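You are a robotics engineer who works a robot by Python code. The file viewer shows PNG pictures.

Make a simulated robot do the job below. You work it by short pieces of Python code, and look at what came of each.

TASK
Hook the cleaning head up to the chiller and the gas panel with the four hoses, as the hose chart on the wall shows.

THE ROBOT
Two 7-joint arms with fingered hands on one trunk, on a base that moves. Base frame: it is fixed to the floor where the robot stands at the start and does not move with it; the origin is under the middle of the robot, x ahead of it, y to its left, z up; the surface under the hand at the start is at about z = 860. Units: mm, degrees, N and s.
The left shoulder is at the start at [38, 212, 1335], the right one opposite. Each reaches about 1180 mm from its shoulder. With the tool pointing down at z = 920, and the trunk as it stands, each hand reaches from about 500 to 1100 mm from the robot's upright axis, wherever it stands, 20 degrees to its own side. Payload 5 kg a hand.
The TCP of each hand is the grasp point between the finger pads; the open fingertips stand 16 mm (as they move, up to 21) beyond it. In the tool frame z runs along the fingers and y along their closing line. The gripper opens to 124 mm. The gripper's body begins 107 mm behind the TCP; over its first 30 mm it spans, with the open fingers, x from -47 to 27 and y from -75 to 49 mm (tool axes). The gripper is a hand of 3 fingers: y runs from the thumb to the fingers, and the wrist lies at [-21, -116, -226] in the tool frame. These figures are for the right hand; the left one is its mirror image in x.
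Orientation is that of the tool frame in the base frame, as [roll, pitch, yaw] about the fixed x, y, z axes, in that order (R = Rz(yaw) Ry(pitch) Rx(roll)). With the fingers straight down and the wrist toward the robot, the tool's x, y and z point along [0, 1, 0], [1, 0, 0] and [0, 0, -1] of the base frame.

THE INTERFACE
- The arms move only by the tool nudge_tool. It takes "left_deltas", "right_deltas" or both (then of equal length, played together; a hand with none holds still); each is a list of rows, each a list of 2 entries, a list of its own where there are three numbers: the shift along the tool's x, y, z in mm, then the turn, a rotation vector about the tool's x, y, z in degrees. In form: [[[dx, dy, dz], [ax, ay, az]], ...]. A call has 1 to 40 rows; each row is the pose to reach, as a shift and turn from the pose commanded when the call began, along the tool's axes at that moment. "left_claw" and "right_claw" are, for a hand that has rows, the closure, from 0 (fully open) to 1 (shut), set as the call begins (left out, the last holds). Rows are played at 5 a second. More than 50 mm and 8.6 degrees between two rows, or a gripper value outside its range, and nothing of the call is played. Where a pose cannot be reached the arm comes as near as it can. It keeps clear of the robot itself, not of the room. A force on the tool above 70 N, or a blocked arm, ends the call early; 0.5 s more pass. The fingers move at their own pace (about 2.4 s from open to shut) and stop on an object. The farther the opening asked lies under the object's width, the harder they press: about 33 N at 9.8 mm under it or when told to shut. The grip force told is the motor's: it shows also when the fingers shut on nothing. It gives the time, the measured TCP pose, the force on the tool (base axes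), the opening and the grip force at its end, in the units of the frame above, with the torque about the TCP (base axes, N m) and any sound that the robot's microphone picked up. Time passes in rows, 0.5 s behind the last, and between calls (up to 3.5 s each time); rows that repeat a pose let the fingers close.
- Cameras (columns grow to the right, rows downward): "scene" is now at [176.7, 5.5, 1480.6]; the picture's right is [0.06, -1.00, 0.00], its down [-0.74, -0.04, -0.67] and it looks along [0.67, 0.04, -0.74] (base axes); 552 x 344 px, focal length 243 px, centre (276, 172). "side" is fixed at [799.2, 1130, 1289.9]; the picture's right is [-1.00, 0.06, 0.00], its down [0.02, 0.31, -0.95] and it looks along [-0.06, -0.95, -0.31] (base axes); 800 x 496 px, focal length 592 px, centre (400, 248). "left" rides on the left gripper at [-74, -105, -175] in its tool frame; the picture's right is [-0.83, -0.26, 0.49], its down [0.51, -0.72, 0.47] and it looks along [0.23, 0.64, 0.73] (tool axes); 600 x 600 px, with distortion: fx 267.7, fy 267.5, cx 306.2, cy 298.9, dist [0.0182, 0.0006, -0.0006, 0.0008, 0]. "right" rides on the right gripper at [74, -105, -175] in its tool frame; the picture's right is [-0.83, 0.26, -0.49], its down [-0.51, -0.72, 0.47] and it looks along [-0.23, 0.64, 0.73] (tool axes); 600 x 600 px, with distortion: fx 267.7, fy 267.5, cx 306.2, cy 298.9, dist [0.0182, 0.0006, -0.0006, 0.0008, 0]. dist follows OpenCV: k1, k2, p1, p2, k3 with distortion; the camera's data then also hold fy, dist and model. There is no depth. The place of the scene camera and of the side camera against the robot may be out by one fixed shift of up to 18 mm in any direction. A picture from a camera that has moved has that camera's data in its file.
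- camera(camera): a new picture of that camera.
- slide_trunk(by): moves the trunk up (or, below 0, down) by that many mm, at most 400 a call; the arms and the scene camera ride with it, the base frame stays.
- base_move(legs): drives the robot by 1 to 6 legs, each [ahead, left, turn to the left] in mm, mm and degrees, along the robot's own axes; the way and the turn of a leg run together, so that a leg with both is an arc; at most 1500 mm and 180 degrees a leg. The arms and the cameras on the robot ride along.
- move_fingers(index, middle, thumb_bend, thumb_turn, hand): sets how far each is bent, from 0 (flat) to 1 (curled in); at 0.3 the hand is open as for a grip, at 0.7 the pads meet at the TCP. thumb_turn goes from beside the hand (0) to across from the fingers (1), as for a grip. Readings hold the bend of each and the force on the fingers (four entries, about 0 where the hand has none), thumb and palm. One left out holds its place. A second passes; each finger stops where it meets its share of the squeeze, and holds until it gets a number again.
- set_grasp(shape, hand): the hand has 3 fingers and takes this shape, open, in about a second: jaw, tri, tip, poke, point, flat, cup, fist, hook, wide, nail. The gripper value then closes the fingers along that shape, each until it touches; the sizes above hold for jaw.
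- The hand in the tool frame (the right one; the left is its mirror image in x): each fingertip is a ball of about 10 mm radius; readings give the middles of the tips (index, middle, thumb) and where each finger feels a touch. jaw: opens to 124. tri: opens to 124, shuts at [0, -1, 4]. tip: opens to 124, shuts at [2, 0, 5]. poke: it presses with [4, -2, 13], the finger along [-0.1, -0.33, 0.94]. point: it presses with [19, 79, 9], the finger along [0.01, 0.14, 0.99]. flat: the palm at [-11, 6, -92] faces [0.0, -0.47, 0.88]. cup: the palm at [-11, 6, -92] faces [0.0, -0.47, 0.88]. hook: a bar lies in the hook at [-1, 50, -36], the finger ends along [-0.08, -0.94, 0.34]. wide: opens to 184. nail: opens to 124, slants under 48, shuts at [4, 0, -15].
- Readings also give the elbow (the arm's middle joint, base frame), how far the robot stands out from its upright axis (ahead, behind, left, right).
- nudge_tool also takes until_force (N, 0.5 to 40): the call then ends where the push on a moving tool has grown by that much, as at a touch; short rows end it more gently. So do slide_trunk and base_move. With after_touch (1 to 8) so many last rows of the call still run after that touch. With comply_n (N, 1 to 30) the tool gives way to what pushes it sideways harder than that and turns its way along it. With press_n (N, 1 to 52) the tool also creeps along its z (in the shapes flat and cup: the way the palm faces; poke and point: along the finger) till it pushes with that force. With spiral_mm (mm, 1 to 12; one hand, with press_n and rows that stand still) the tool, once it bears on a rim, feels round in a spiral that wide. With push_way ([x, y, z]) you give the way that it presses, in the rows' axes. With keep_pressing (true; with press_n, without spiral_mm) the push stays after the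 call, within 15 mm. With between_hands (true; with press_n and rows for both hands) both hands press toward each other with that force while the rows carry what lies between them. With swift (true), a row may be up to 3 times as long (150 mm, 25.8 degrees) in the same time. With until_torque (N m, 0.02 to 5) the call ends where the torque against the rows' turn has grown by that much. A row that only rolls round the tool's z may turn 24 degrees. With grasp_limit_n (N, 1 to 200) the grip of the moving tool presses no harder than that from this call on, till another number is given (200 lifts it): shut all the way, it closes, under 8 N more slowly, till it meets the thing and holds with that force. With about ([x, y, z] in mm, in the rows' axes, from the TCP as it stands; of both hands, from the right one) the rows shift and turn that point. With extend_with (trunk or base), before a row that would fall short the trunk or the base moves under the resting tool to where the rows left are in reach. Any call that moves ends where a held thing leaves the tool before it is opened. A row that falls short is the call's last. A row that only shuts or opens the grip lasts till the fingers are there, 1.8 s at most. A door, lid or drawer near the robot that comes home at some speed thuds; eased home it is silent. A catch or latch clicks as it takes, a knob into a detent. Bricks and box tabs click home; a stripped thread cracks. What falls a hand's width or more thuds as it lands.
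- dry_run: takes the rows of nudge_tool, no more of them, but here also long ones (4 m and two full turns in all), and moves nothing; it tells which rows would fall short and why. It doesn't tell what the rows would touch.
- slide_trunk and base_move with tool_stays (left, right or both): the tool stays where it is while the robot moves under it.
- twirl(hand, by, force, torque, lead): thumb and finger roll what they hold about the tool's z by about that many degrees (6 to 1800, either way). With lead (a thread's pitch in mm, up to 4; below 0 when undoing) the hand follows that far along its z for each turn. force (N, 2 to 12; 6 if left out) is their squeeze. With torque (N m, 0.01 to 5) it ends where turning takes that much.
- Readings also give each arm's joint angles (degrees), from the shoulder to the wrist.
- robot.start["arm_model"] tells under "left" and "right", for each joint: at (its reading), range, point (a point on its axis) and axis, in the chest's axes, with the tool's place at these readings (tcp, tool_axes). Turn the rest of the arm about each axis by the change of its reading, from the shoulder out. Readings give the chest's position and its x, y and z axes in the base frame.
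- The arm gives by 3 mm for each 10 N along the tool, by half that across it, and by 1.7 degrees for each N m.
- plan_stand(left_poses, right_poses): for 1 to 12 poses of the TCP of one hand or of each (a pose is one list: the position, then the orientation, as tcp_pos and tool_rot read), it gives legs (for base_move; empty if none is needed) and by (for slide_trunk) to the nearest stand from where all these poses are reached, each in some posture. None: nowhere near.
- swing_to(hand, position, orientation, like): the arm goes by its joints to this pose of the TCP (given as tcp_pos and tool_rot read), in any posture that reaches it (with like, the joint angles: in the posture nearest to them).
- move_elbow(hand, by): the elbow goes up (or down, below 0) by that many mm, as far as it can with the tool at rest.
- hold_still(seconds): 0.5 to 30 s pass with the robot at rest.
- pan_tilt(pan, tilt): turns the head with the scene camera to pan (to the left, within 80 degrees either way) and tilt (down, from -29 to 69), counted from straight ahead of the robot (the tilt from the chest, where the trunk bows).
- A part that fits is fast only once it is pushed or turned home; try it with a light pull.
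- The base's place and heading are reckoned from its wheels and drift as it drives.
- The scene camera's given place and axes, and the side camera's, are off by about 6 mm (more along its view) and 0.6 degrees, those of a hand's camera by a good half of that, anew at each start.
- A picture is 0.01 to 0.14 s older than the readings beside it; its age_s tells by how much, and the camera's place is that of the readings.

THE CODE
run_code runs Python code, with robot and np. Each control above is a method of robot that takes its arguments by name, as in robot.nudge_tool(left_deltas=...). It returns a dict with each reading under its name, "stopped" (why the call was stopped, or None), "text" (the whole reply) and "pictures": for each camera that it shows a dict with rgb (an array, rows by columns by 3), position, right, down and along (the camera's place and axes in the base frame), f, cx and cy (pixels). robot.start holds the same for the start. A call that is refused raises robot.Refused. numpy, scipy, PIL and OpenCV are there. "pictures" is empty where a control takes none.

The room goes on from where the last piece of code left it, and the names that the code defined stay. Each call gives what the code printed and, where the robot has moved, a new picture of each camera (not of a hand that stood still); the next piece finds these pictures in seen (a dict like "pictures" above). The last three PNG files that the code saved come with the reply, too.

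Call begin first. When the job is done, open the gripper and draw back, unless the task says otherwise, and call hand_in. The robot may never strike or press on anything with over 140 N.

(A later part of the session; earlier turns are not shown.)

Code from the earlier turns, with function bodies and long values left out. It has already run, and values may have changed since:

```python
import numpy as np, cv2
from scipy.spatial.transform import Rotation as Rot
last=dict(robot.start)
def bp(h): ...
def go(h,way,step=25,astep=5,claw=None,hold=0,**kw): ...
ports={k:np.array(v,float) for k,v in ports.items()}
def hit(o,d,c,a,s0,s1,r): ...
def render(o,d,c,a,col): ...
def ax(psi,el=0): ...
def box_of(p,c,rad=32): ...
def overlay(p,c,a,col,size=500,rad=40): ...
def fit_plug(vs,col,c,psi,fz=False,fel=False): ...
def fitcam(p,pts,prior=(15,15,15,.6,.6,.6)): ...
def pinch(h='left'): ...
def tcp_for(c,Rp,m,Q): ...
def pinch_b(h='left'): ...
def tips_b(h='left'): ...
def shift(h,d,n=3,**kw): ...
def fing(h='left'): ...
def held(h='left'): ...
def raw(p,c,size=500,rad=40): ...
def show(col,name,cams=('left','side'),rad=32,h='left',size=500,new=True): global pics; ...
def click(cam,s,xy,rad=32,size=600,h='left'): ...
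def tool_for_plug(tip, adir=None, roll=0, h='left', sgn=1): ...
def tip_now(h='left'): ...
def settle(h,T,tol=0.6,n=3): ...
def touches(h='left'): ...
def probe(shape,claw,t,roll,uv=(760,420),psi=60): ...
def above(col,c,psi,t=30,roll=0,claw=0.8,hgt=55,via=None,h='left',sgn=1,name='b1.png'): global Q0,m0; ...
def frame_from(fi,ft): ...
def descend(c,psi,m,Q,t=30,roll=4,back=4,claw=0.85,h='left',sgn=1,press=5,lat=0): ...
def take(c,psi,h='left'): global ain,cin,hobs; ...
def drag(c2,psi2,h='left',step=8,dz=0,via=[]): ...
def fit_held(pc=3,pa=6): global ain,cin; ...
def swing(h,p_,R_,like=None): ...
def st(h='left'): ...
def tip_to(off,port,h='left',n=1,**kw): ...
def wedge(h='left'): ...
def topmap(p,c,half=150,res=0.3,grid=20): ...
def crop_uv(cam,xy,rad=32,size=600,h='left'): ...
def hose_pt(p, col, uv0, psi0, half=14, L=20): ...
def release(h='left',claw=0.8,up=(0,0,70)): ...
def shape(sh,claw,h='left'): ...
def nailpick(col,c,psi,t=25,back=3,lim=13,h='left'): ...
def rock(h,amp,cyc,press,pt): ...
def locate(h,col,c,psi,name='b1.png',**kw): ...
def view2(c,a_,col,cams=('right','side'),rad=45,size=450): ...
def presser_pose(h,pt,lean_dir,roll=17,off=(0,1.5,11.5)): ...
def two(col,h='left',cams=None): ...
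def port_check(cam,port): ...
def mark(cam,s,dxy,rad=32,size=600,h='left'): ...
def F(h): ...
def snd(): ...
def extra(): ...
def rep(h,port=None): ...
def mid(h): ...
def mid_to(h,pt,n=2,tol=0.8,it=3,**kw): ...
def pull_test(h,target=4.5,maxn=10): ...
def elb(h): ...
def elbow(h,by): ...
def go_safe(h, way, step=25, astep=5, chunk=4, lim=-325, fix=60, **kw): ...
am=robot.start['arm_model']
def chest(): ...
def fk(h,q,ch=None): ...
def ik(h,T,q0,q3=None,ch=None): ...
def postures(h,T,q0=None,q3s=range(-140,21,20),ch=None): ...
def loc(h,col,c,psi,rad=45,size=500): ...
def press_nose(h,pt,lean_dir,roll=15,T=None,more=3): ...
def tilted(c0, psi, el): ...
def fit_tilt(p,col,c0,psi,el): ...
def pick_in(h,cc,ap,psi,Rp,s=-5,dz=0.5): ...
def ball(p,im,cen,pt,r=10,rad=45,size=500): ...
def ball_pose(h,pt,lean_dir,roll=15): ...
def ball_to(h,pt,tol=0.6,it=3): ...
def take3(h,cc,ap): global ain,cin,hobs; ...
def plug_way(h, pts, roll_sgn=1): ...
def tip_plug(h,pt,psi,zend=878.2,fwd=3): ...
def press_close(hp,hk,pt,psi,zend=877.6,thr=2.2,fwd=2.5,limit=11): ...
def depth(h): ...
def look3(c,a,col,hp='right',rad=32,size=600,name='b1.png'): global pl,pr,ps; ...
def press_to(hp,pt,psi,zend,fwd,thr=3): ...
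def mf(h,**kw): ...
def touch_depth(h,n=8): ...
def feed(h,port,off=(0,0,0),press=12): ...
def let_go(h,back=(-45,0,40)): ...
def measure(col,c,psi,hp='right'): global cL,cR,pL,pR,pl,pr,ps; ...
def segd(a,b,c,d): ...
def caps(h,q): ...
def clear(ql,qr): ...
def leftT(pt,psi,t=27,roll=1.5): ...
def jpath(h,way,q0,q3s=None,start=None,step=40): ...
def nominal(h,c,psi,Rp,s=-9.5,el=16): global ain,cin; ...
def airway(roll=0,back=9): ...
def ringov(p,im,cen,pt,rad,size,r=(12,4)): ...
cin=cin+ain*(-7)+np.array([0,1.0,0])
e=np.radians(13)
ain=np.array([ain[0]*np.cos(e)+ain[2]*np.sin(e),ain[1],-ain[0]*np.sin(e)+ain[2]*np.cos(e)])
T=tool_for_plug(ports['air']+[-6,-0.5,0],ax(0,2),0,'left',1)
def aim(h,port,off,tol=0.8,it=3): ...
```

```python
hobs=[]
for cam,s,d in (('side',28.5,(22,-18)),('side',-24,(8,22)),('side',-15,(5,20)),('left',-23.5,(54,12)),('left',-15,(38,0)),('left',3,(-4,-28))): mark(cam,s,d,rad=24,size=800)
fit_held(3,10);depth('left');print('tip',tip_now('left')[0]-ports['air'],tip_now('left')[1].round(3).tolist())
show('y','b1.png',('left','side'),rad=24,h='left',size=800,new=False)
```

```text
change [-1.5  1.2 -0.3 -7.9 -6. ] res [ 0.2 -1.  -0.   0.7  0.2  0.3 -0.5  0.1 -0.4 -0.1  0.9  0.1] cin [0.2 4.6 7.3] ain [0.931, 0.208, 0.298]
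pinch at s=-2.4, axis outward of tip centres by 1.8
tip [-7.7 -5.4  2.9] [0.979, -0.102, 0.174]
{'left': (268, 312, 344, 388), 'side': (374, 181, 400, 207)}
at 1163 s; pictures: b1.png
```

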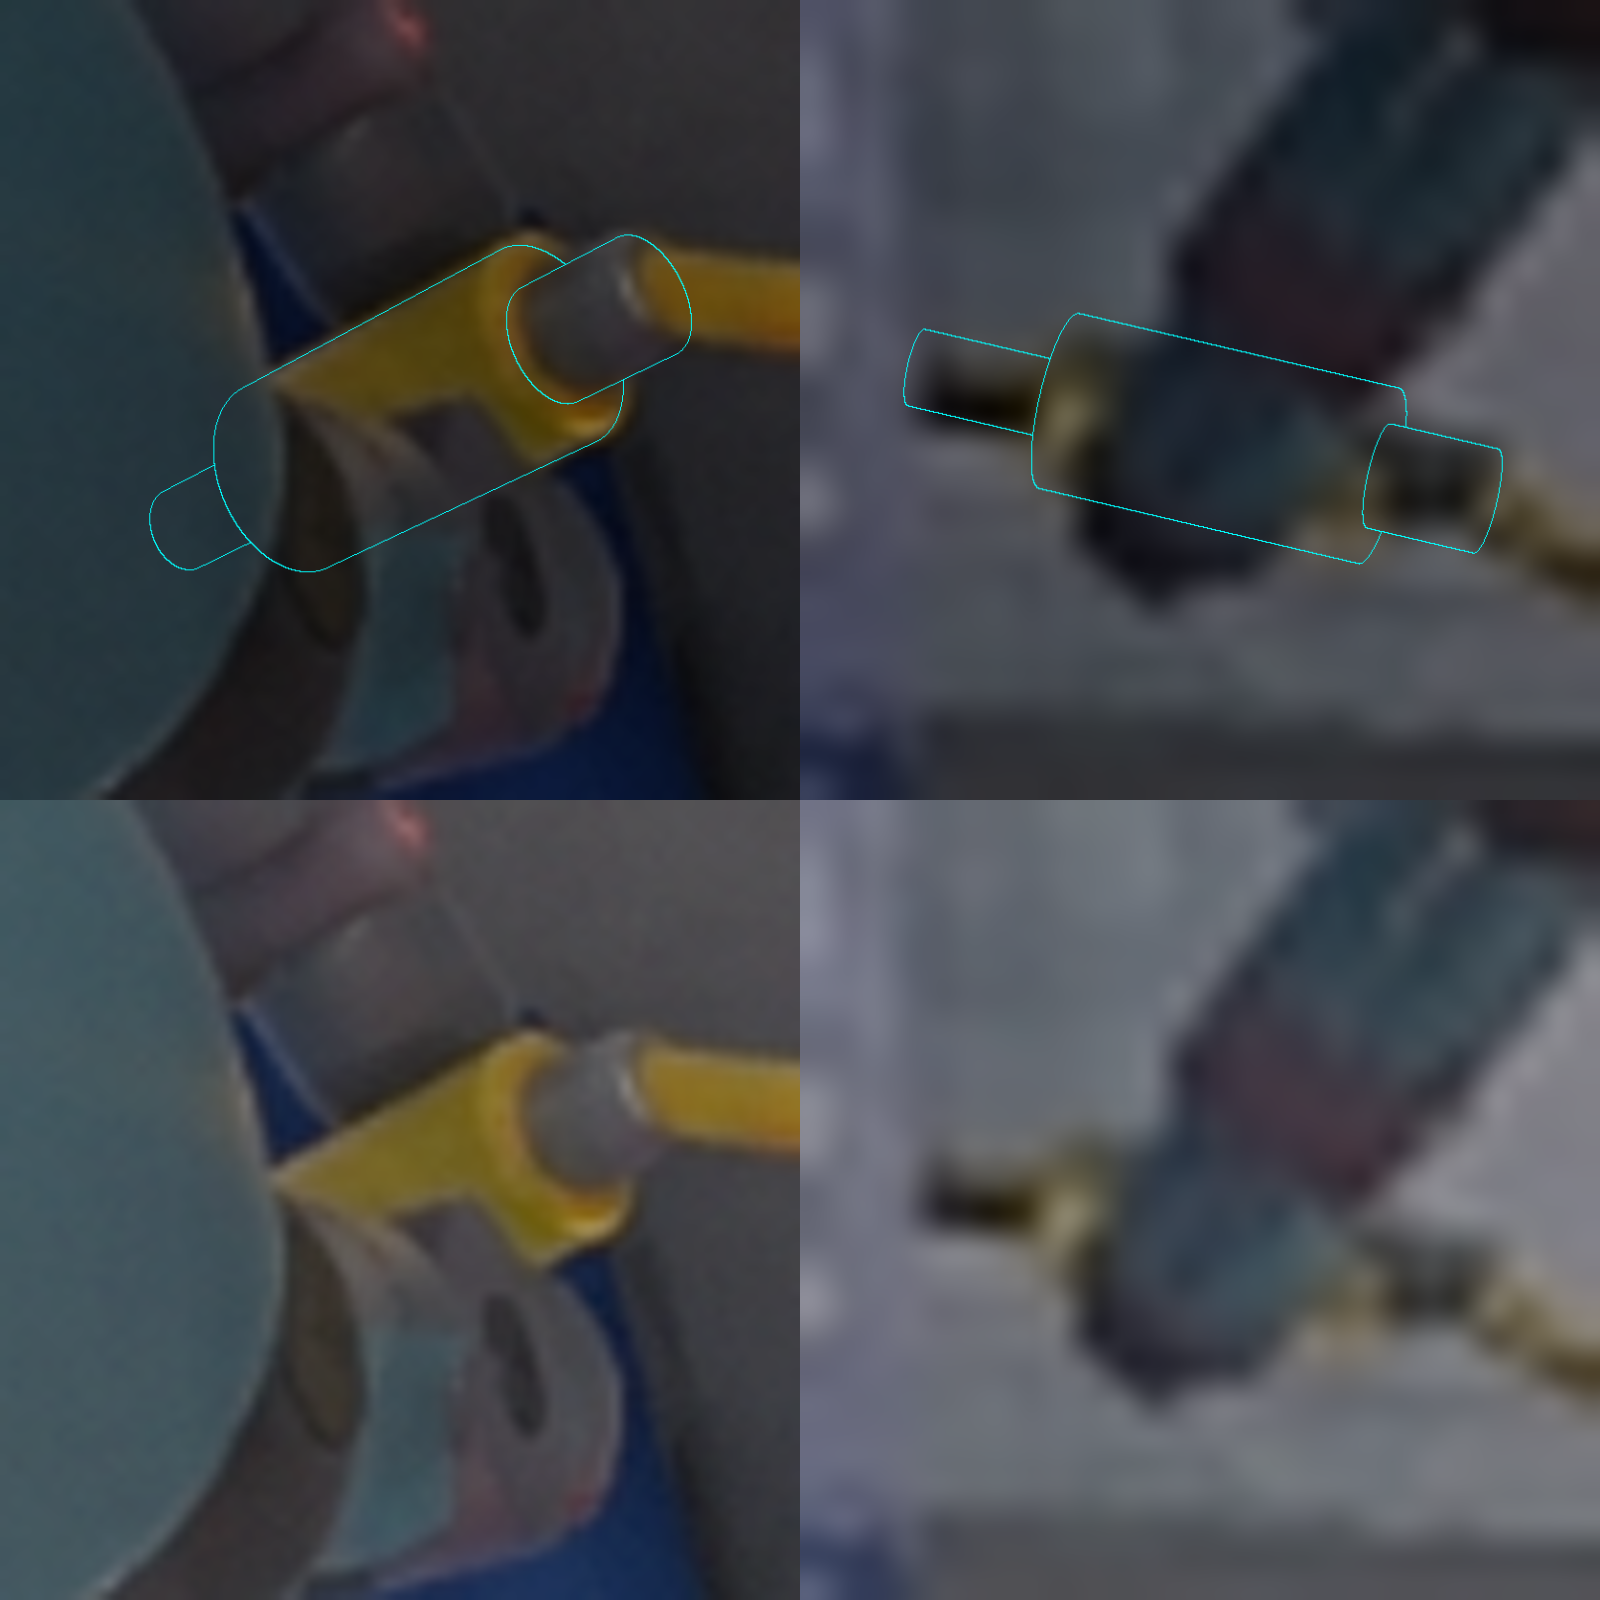

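```python
t0=tip_now('left')[0]-ports['air']
aim('left','air',np.array([-4,t0[1]+4.0,t0[2]-0.7]),tol=0.9,it=3)
shift('left',[10,0,0.5],n=0,step=1.5,until_force=3);rep('left','air')
show('y','b1.png',('left','side'),rad=24,h='left',size=800);port_check('left','argon')
```

```text
tip [-5.7 -0.9  1.7] [0.98, -0.099, 0.173] 1168.4
tcp [ 838.2 -286.   918.1] tip [-0.5  1.2  2.8] F [-0.6  0.1  0.9] T [ 0.  0. -0.] ff [6.8, 0.0, 0.0, 0.0, 7.0, 0.0] w 11.7 t 1169.6 ['left hand out of reach, approached as far as the arm can: row 4 (row 4: joint 2 at its end (1 is at the shoulder); short by 3.0 mm and 0.0 degrees)']
{'left': (269, 310, 345, 386), 'side': (371, 182, 397, 208)}
left port seen off by [ 0.  -0.7 -0.6] 0.82
at 1170 s; pictures: scene, left, side, b1.png
```

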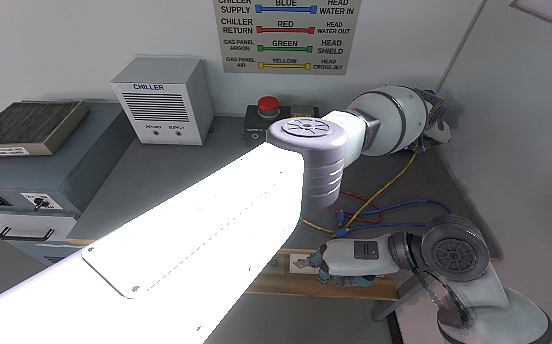

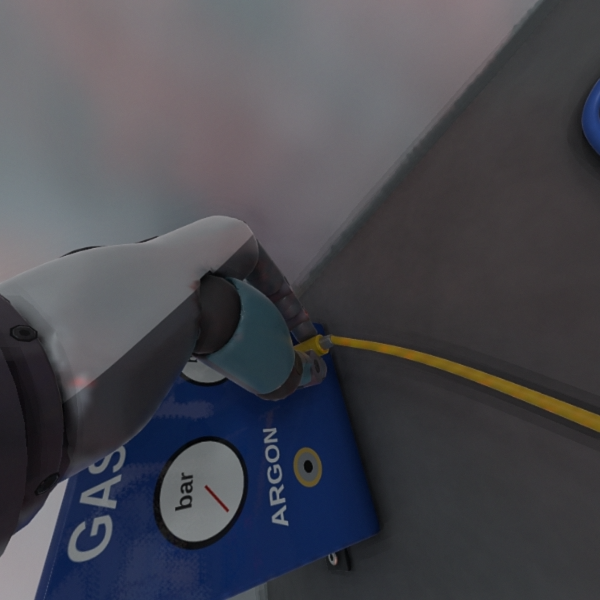

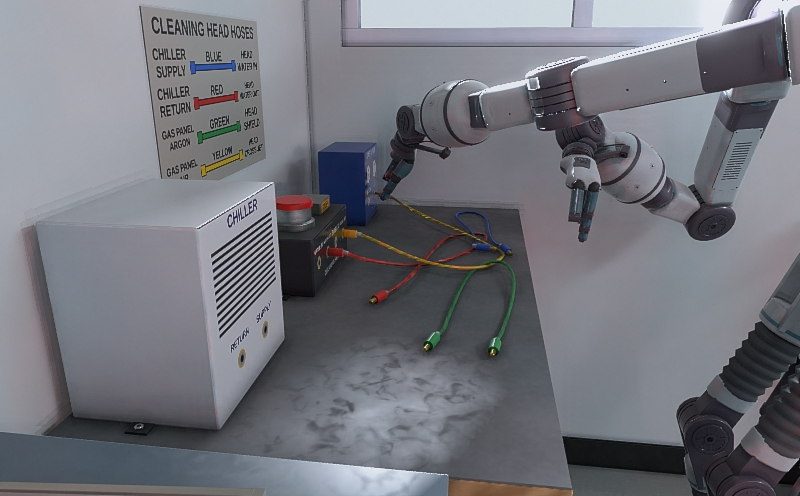

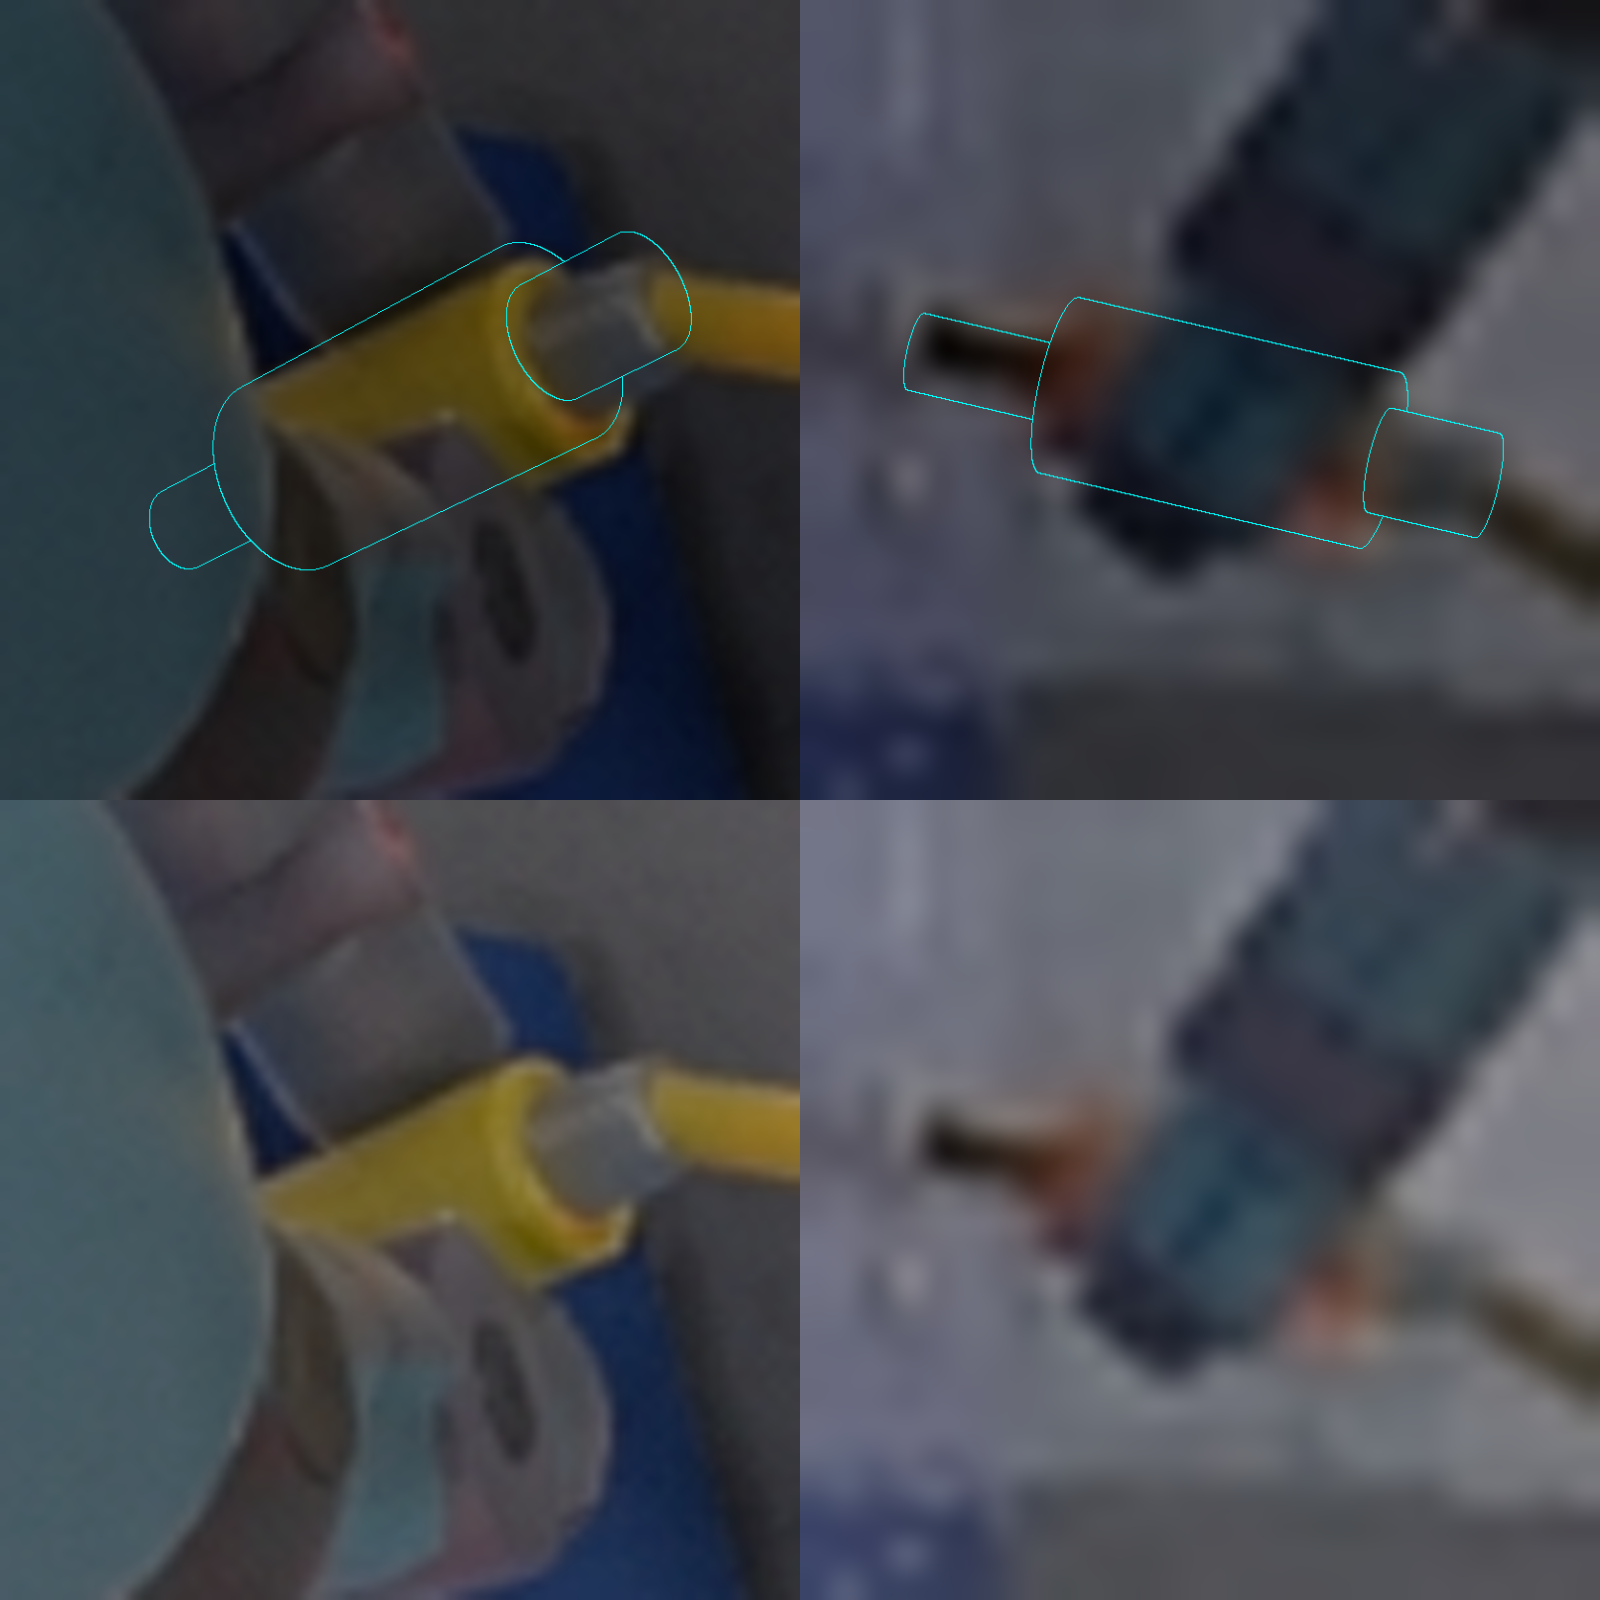

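```python
hobs=[]
for cam,s,d in (('side',28.5,(10,-8)),('side',-24,(-5,3)),('left',-23.5,(14,28)),('left',-15,(12,24)),('left',3,(6,18))): mark(cam,s,d,rad=24,size=800)
fit_held(3,6);depth('left');print('tip',tip_now('left')[0]-ports['air'],tip_now('left')[1].round(3).tolist())
def rot_about(h,pt,axis,deg,d=(0,0,0)):
    p_,R_=bp(h);dR=Rot.from_rotvec(np.array(axis)*np.radians(deg)).as_matrix();return pt+dR@(p_-pt)+d,dR@R_
tp_,aa=tip_now('left');T=rot_about('left',tp_,aa,-10,ports['air']+[-5,-0.7,0]-tp_)
q,e=ik('left',(T[0]+[20,-4,4],T[1]),np.array(last['left_joint angles']));print(q.round(),e,am['left']['range'][1])
go('left',[T],step=5,astep=3,hold=1);st('left');fing('left')
aim('left','air',np.array([-4.5,-0.7,0]),tol=1.0,it=2)
show('y','b1.png',('left','side'),rad=24,h='left',size=800);port_check('left','argon')
```

```text
change [-0.2 -2.  -0.5 -1.1 -1.5] res [-0.1  0.1  0.2  0.2  0.  -0.  -0.1  0.  -0.  -0. ] cin [-0.   2.6  6.8] ain [0.932, 0.234, 0.278]
pinch at s=-1.6, axis outward of tip centres by 1.6
tip [-1.3  2.4  3.6] [0.973, -0.127, 0.192]
[ 90. -22. -90.  24.  98. -27. -59.] 4.242987592059875 [-23.0, 147.0]
left uvz [ 833.2 -288.4  913.5] F [ 0.2  0.  -0.7] w 10.0 gf 6.0 elb [ 452.  176. 1192.] j [88, -18, -86, 33, 84, -28, -48] t 1175.0
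tips [[-2.4, 17.8, 5.6], [12.5, -1.7, -71.5], [0.5, -14.0, 4.1]] ff [6.3, 0.0, 0.1, 0.0, 6.3, 0.0] w 10.0 gf 6.0 ['left_touch: [[-0.9, 11.2, 4.3], -, [-0.9, -6.2, 4.8]]']
tip [-3.8 -1.   0.6] [0.974, -0.129, 0.188] 1175.9
{'left': (269, 311, 345, 387), 'side': (372, 183, 398, 209)}
left port seen off by [ 0.  -1.1 -1.2] 0.83
at 1176 s; pictures: scene, left, side, b1.png
```

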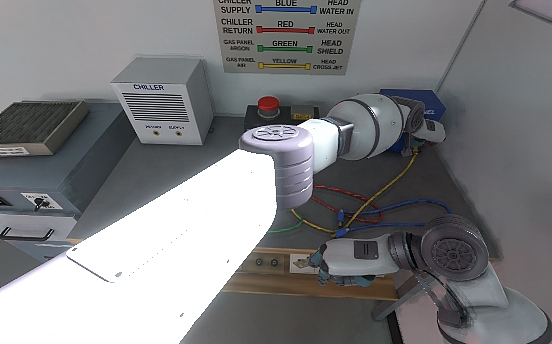

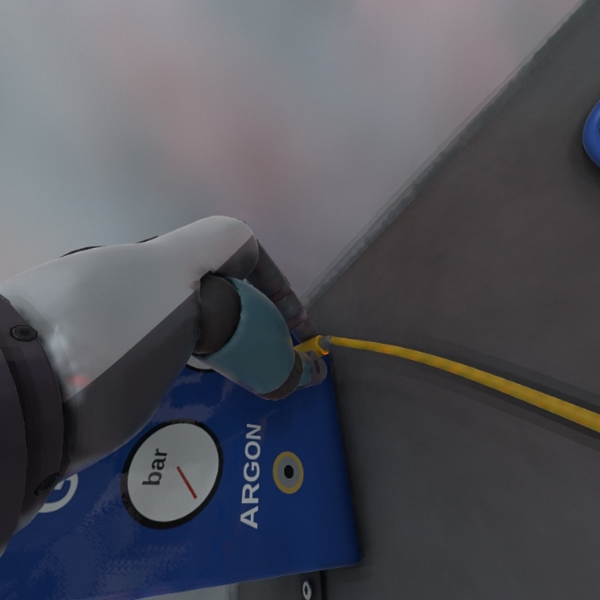

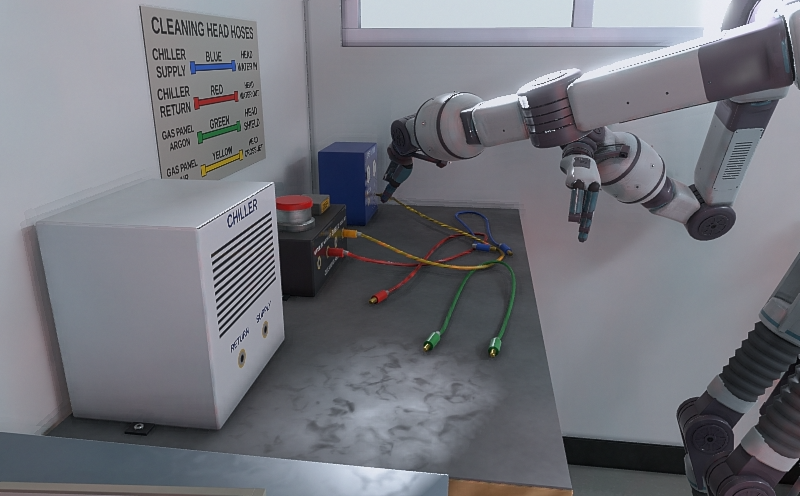

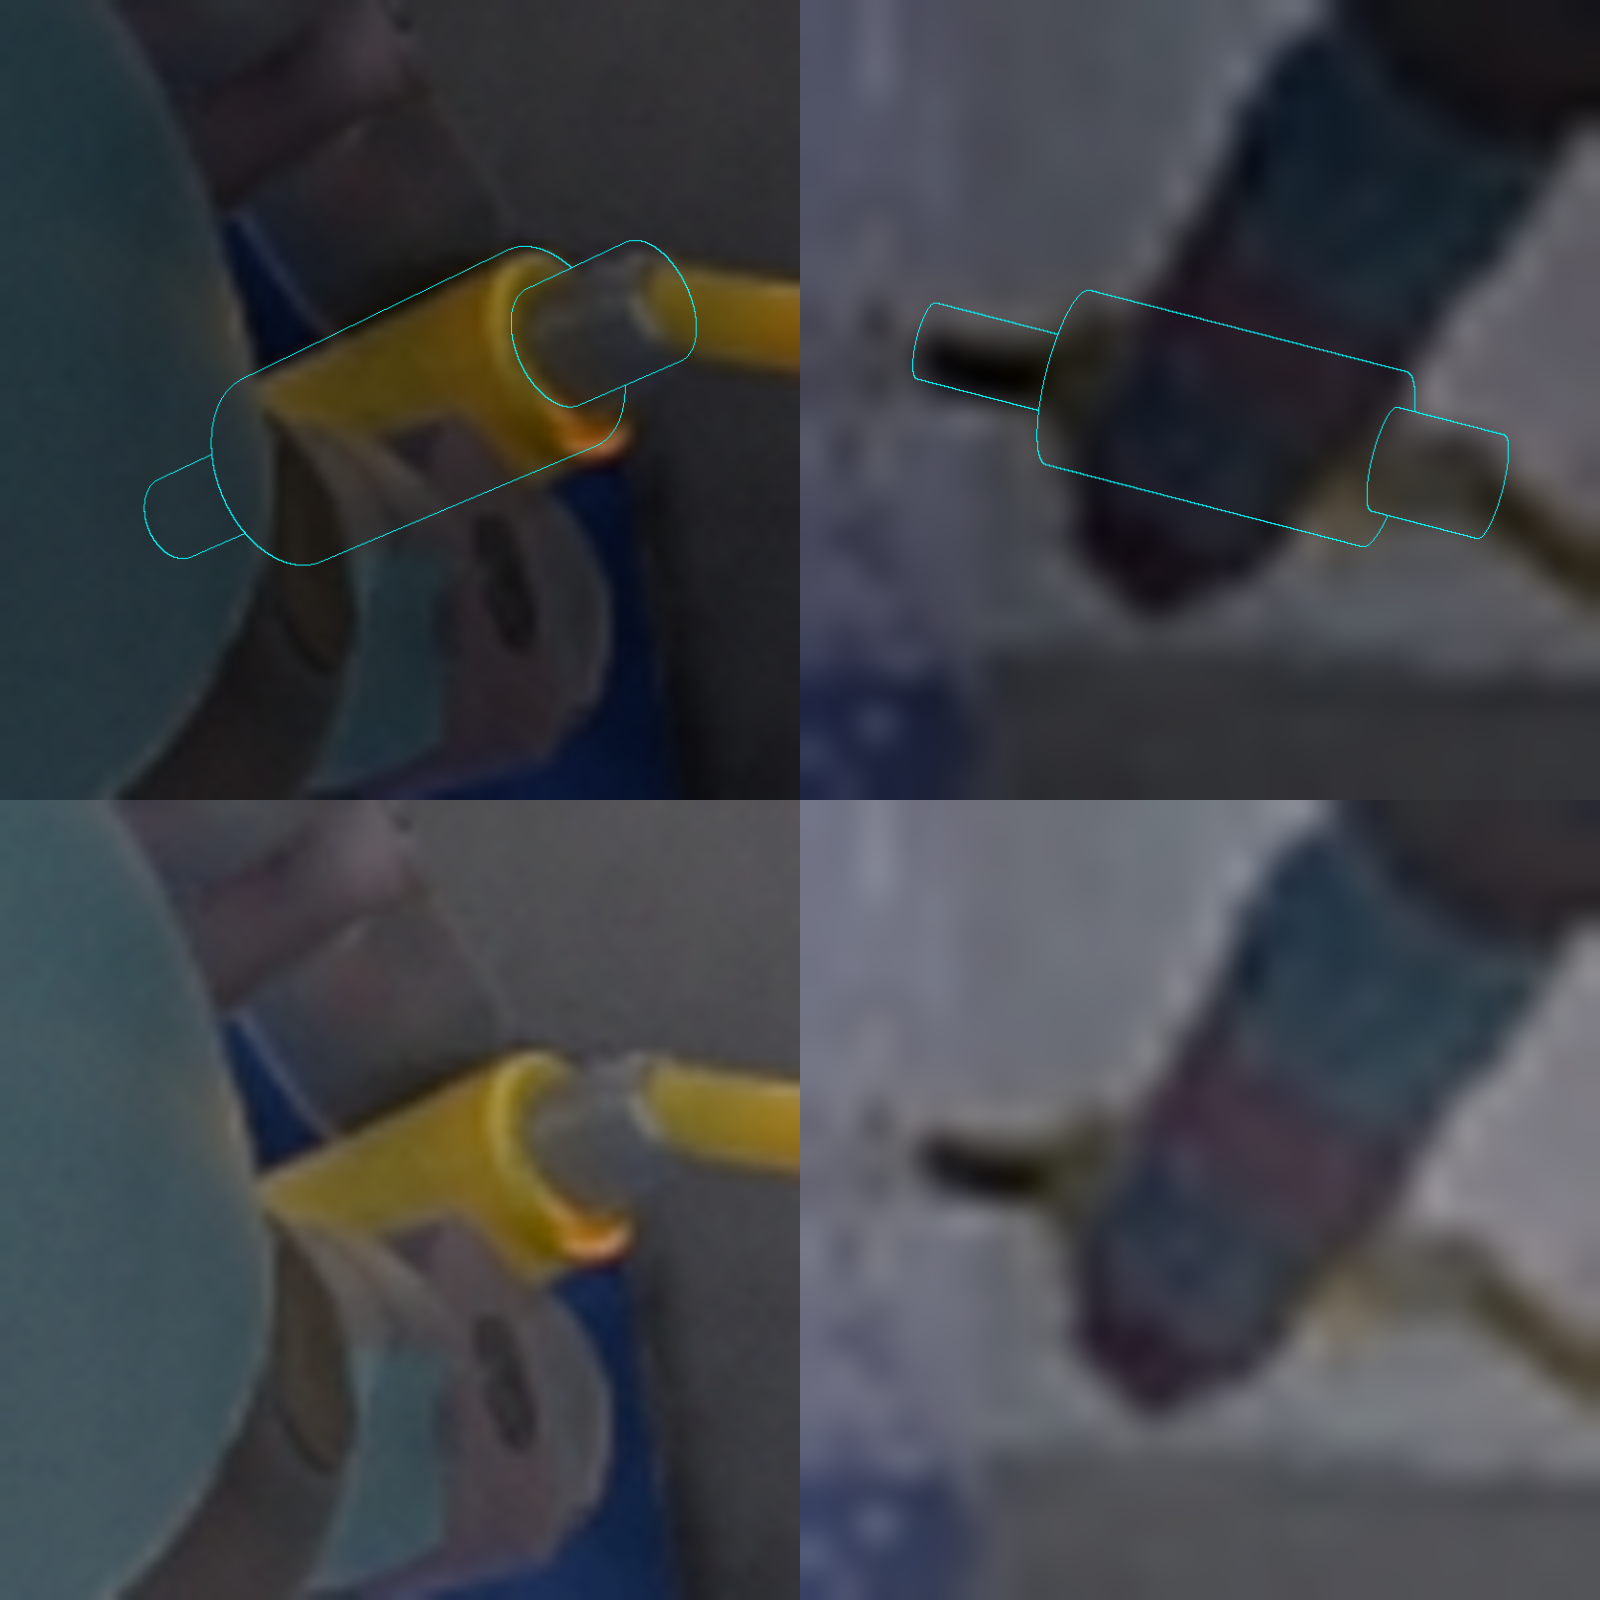

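```python
shift('left',[1.5,-0.7,-0.6],n=0,step=2)
shift('left',[9,0,0],n=0,step=1.5,until_force=3);rep('left','air')
show('y','b1.png',('left','side'),rad=24,h='left',size=800);port_check('left','argon')
```

```text
STOPPED stopped in row 4 (left hand): the force on the tool changed by as much as was asked; the commanded pose now lies on the row's line, as far along as the tool got
tcp [ 839.6 -288.7  914.8] tip [-0.2 -1.4  0.7] F [-1.8  0.6 -0.7] T [ 0.  0. -0.] ff [10.3, 0.1, 0.0, 0.0, 10.0, 0.0] w 11.0 t 1182.1 ["stopped in row 4 (left hand): the force on the tool changed by as much as was asked; the commanded pose now lies on the row's line, as far along as the tool got"]
{'left': (269, 309, 345, 385), 'side': (371, 183, 397, 209)}
left port seen off by [ 0.   0.1 -0.9] 0.83
at 1182 s; pictures: scene, left, side, b1.png
```

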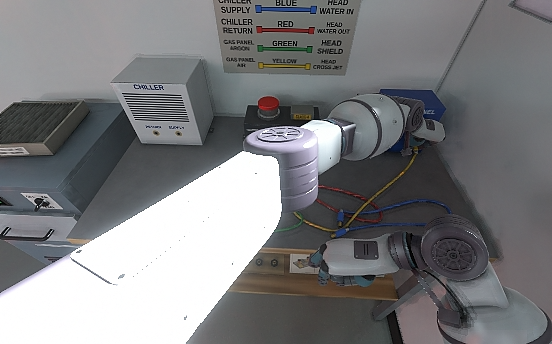

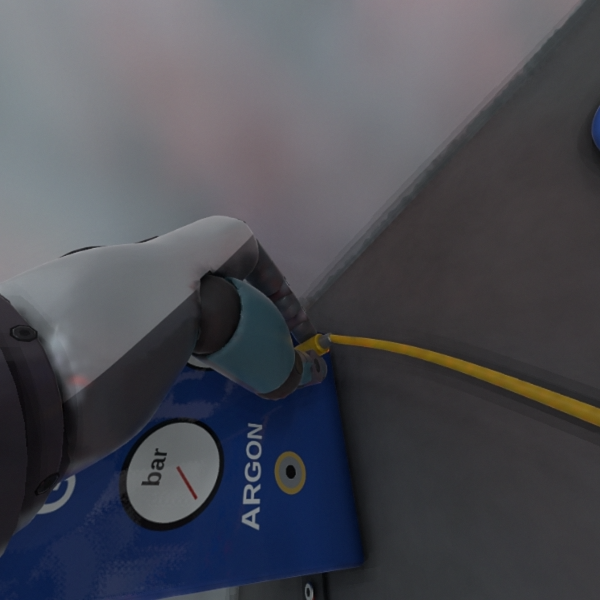

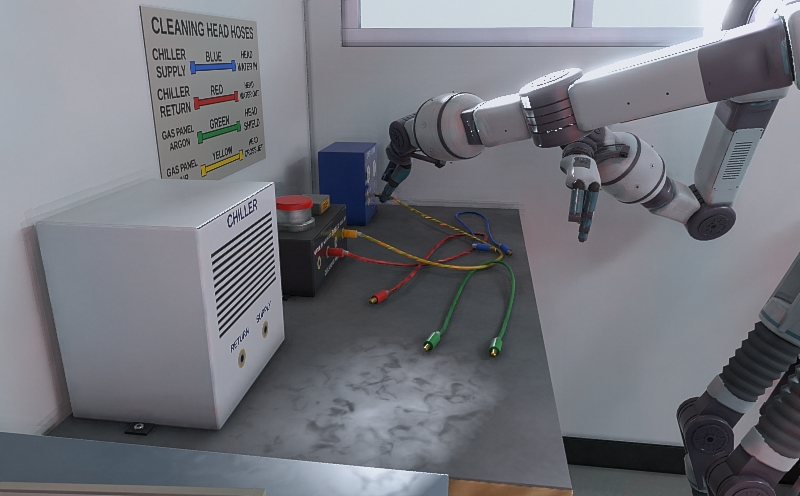

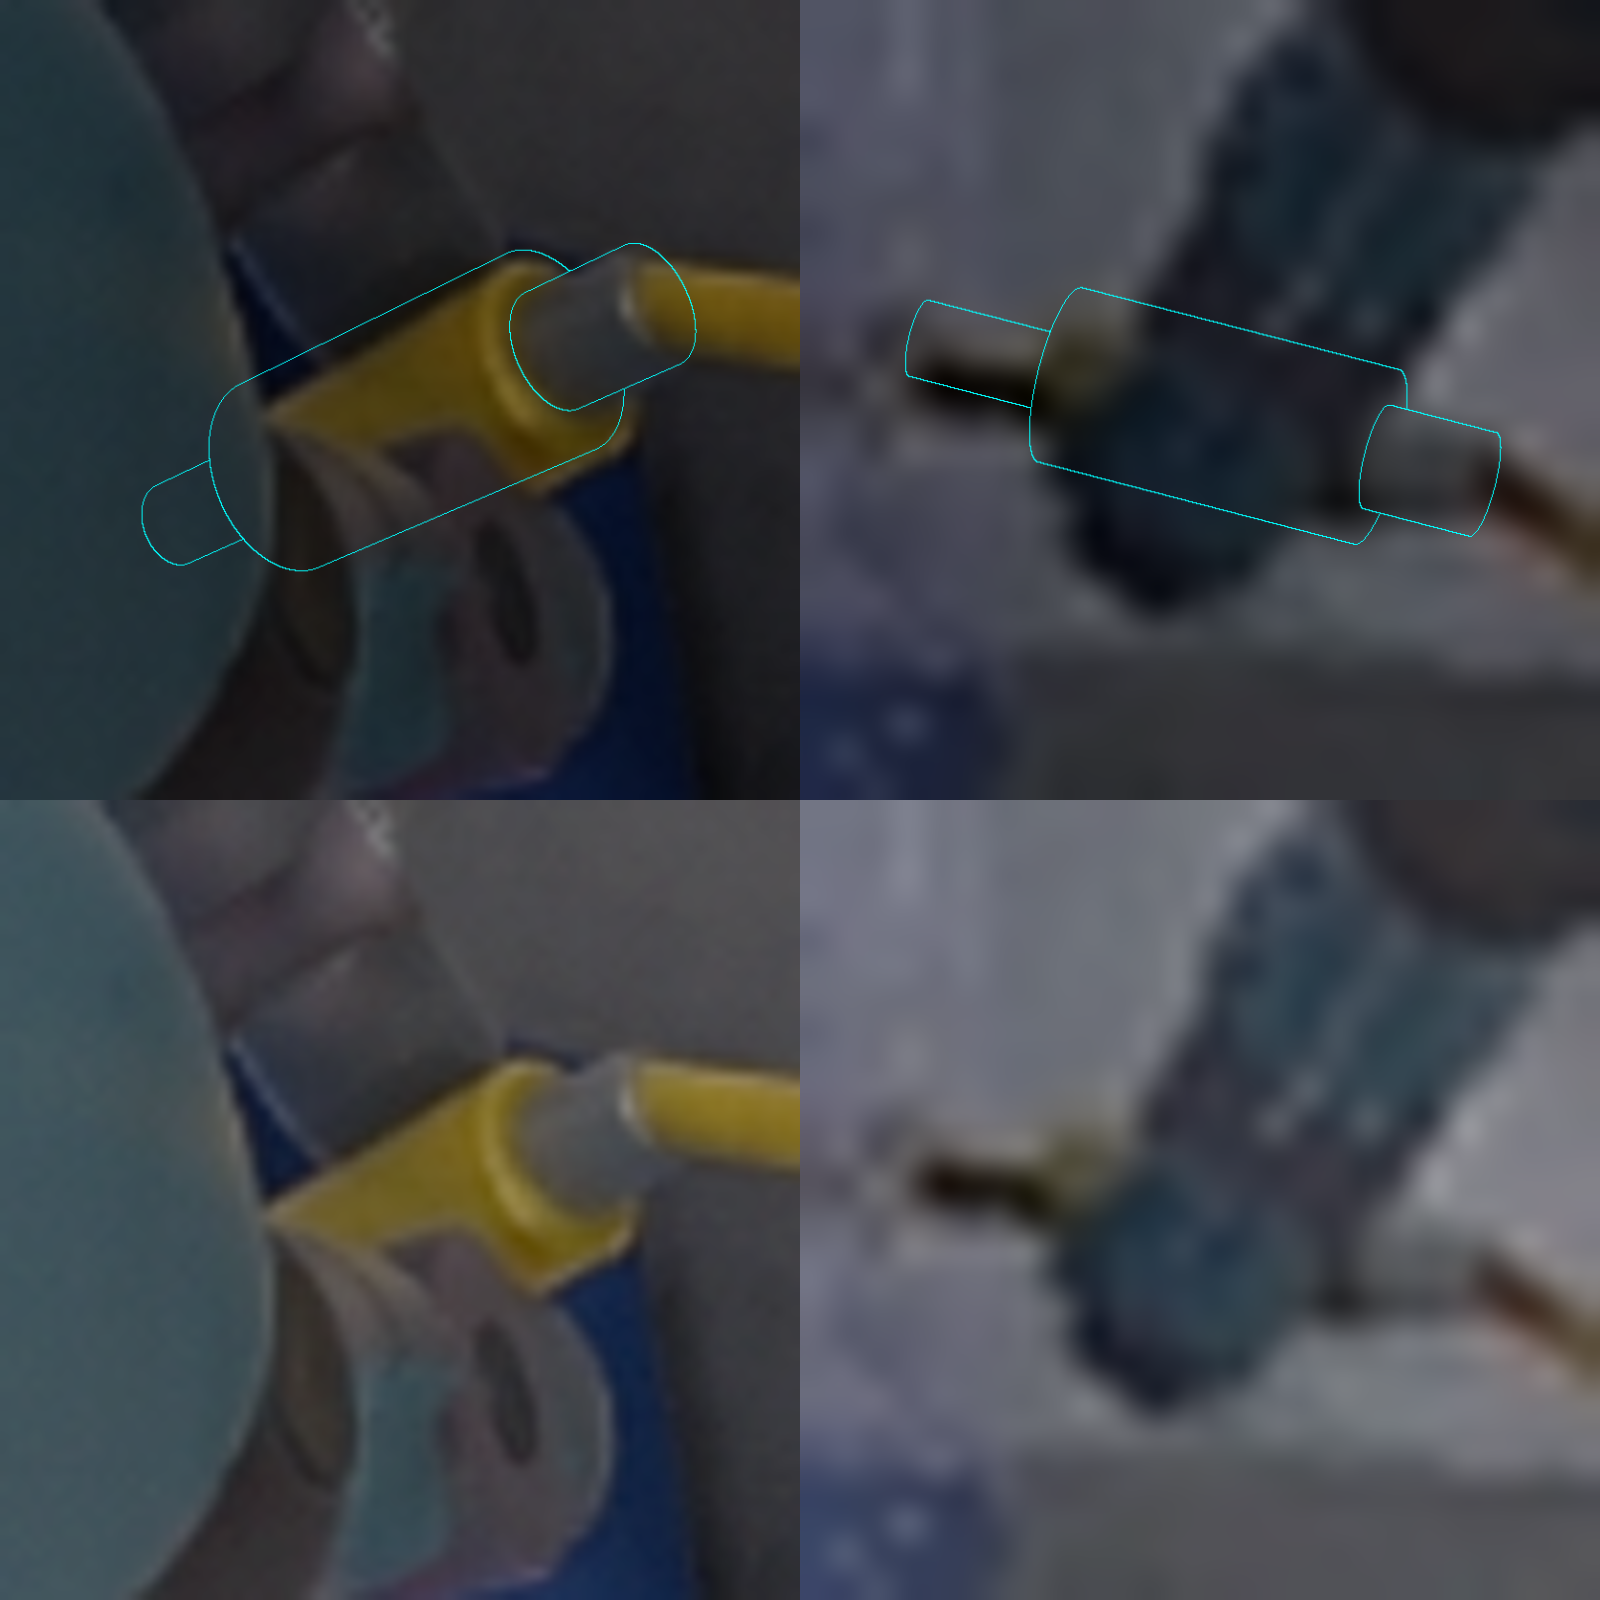

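```python
hobs=[]
for cam,s,d in (('side',28.5,(0,32)),('side',-24,(0,2)),('left',-23.5,(8,10)),('left',-15,(8,20)),('left',3,(14,32))): mark(cam,s,d,rad=24,size=800)
fit_held(3,6);depth('left');print('tip',tip_now('left')[0]-ports['air'],tip_now('left')[1].round(3).tolist())
aa=tip_now('left')[1];d=np.array([0,aa[1],aa[2]])*30;print(d)
shift('left',d,n=3,step=1.0,press_n=4.5,way=[1,0,0]);rep('left','air')
show('y','b1.png',('left','side'),rad=24,h='left',size=800);port_check('left','argon')
```

```text
change [-0.2 -2.8  0.2  1.6  3.3] res [-0.3 -0.1  0.1  0.  -0.1  0.2  0.1 -0.2  0.  -0. ] cin [-0.3 -0.2  7. ] ain [0.934, 0.178, 0.309]
pinch at s=-1.8, axis outward of tip centres by 1.7
tip [-0.2  2.7 -1.1] [0.985, -0.076, 0.154]
[ 0.  -2.3  4.6]
tcp [ 842.2 -291.5  919.5] tip [ 2.4 -0.1  3.6] F [-3.8  1.5 -1.1] T [ 0.   0.1 -0. ] ff [12.9, 0.0, 0.1, 0.0, 14.2, 0.0] w 11.9 t 1188.0 []
{'left': (270, 313, 346, 389), 'side': (370, 181, 396, 207)}
left port seen off by [ 0.  -0.4 -1.2] 0.84
at 1188 s; pictures: scene, left, side, b1.png
```

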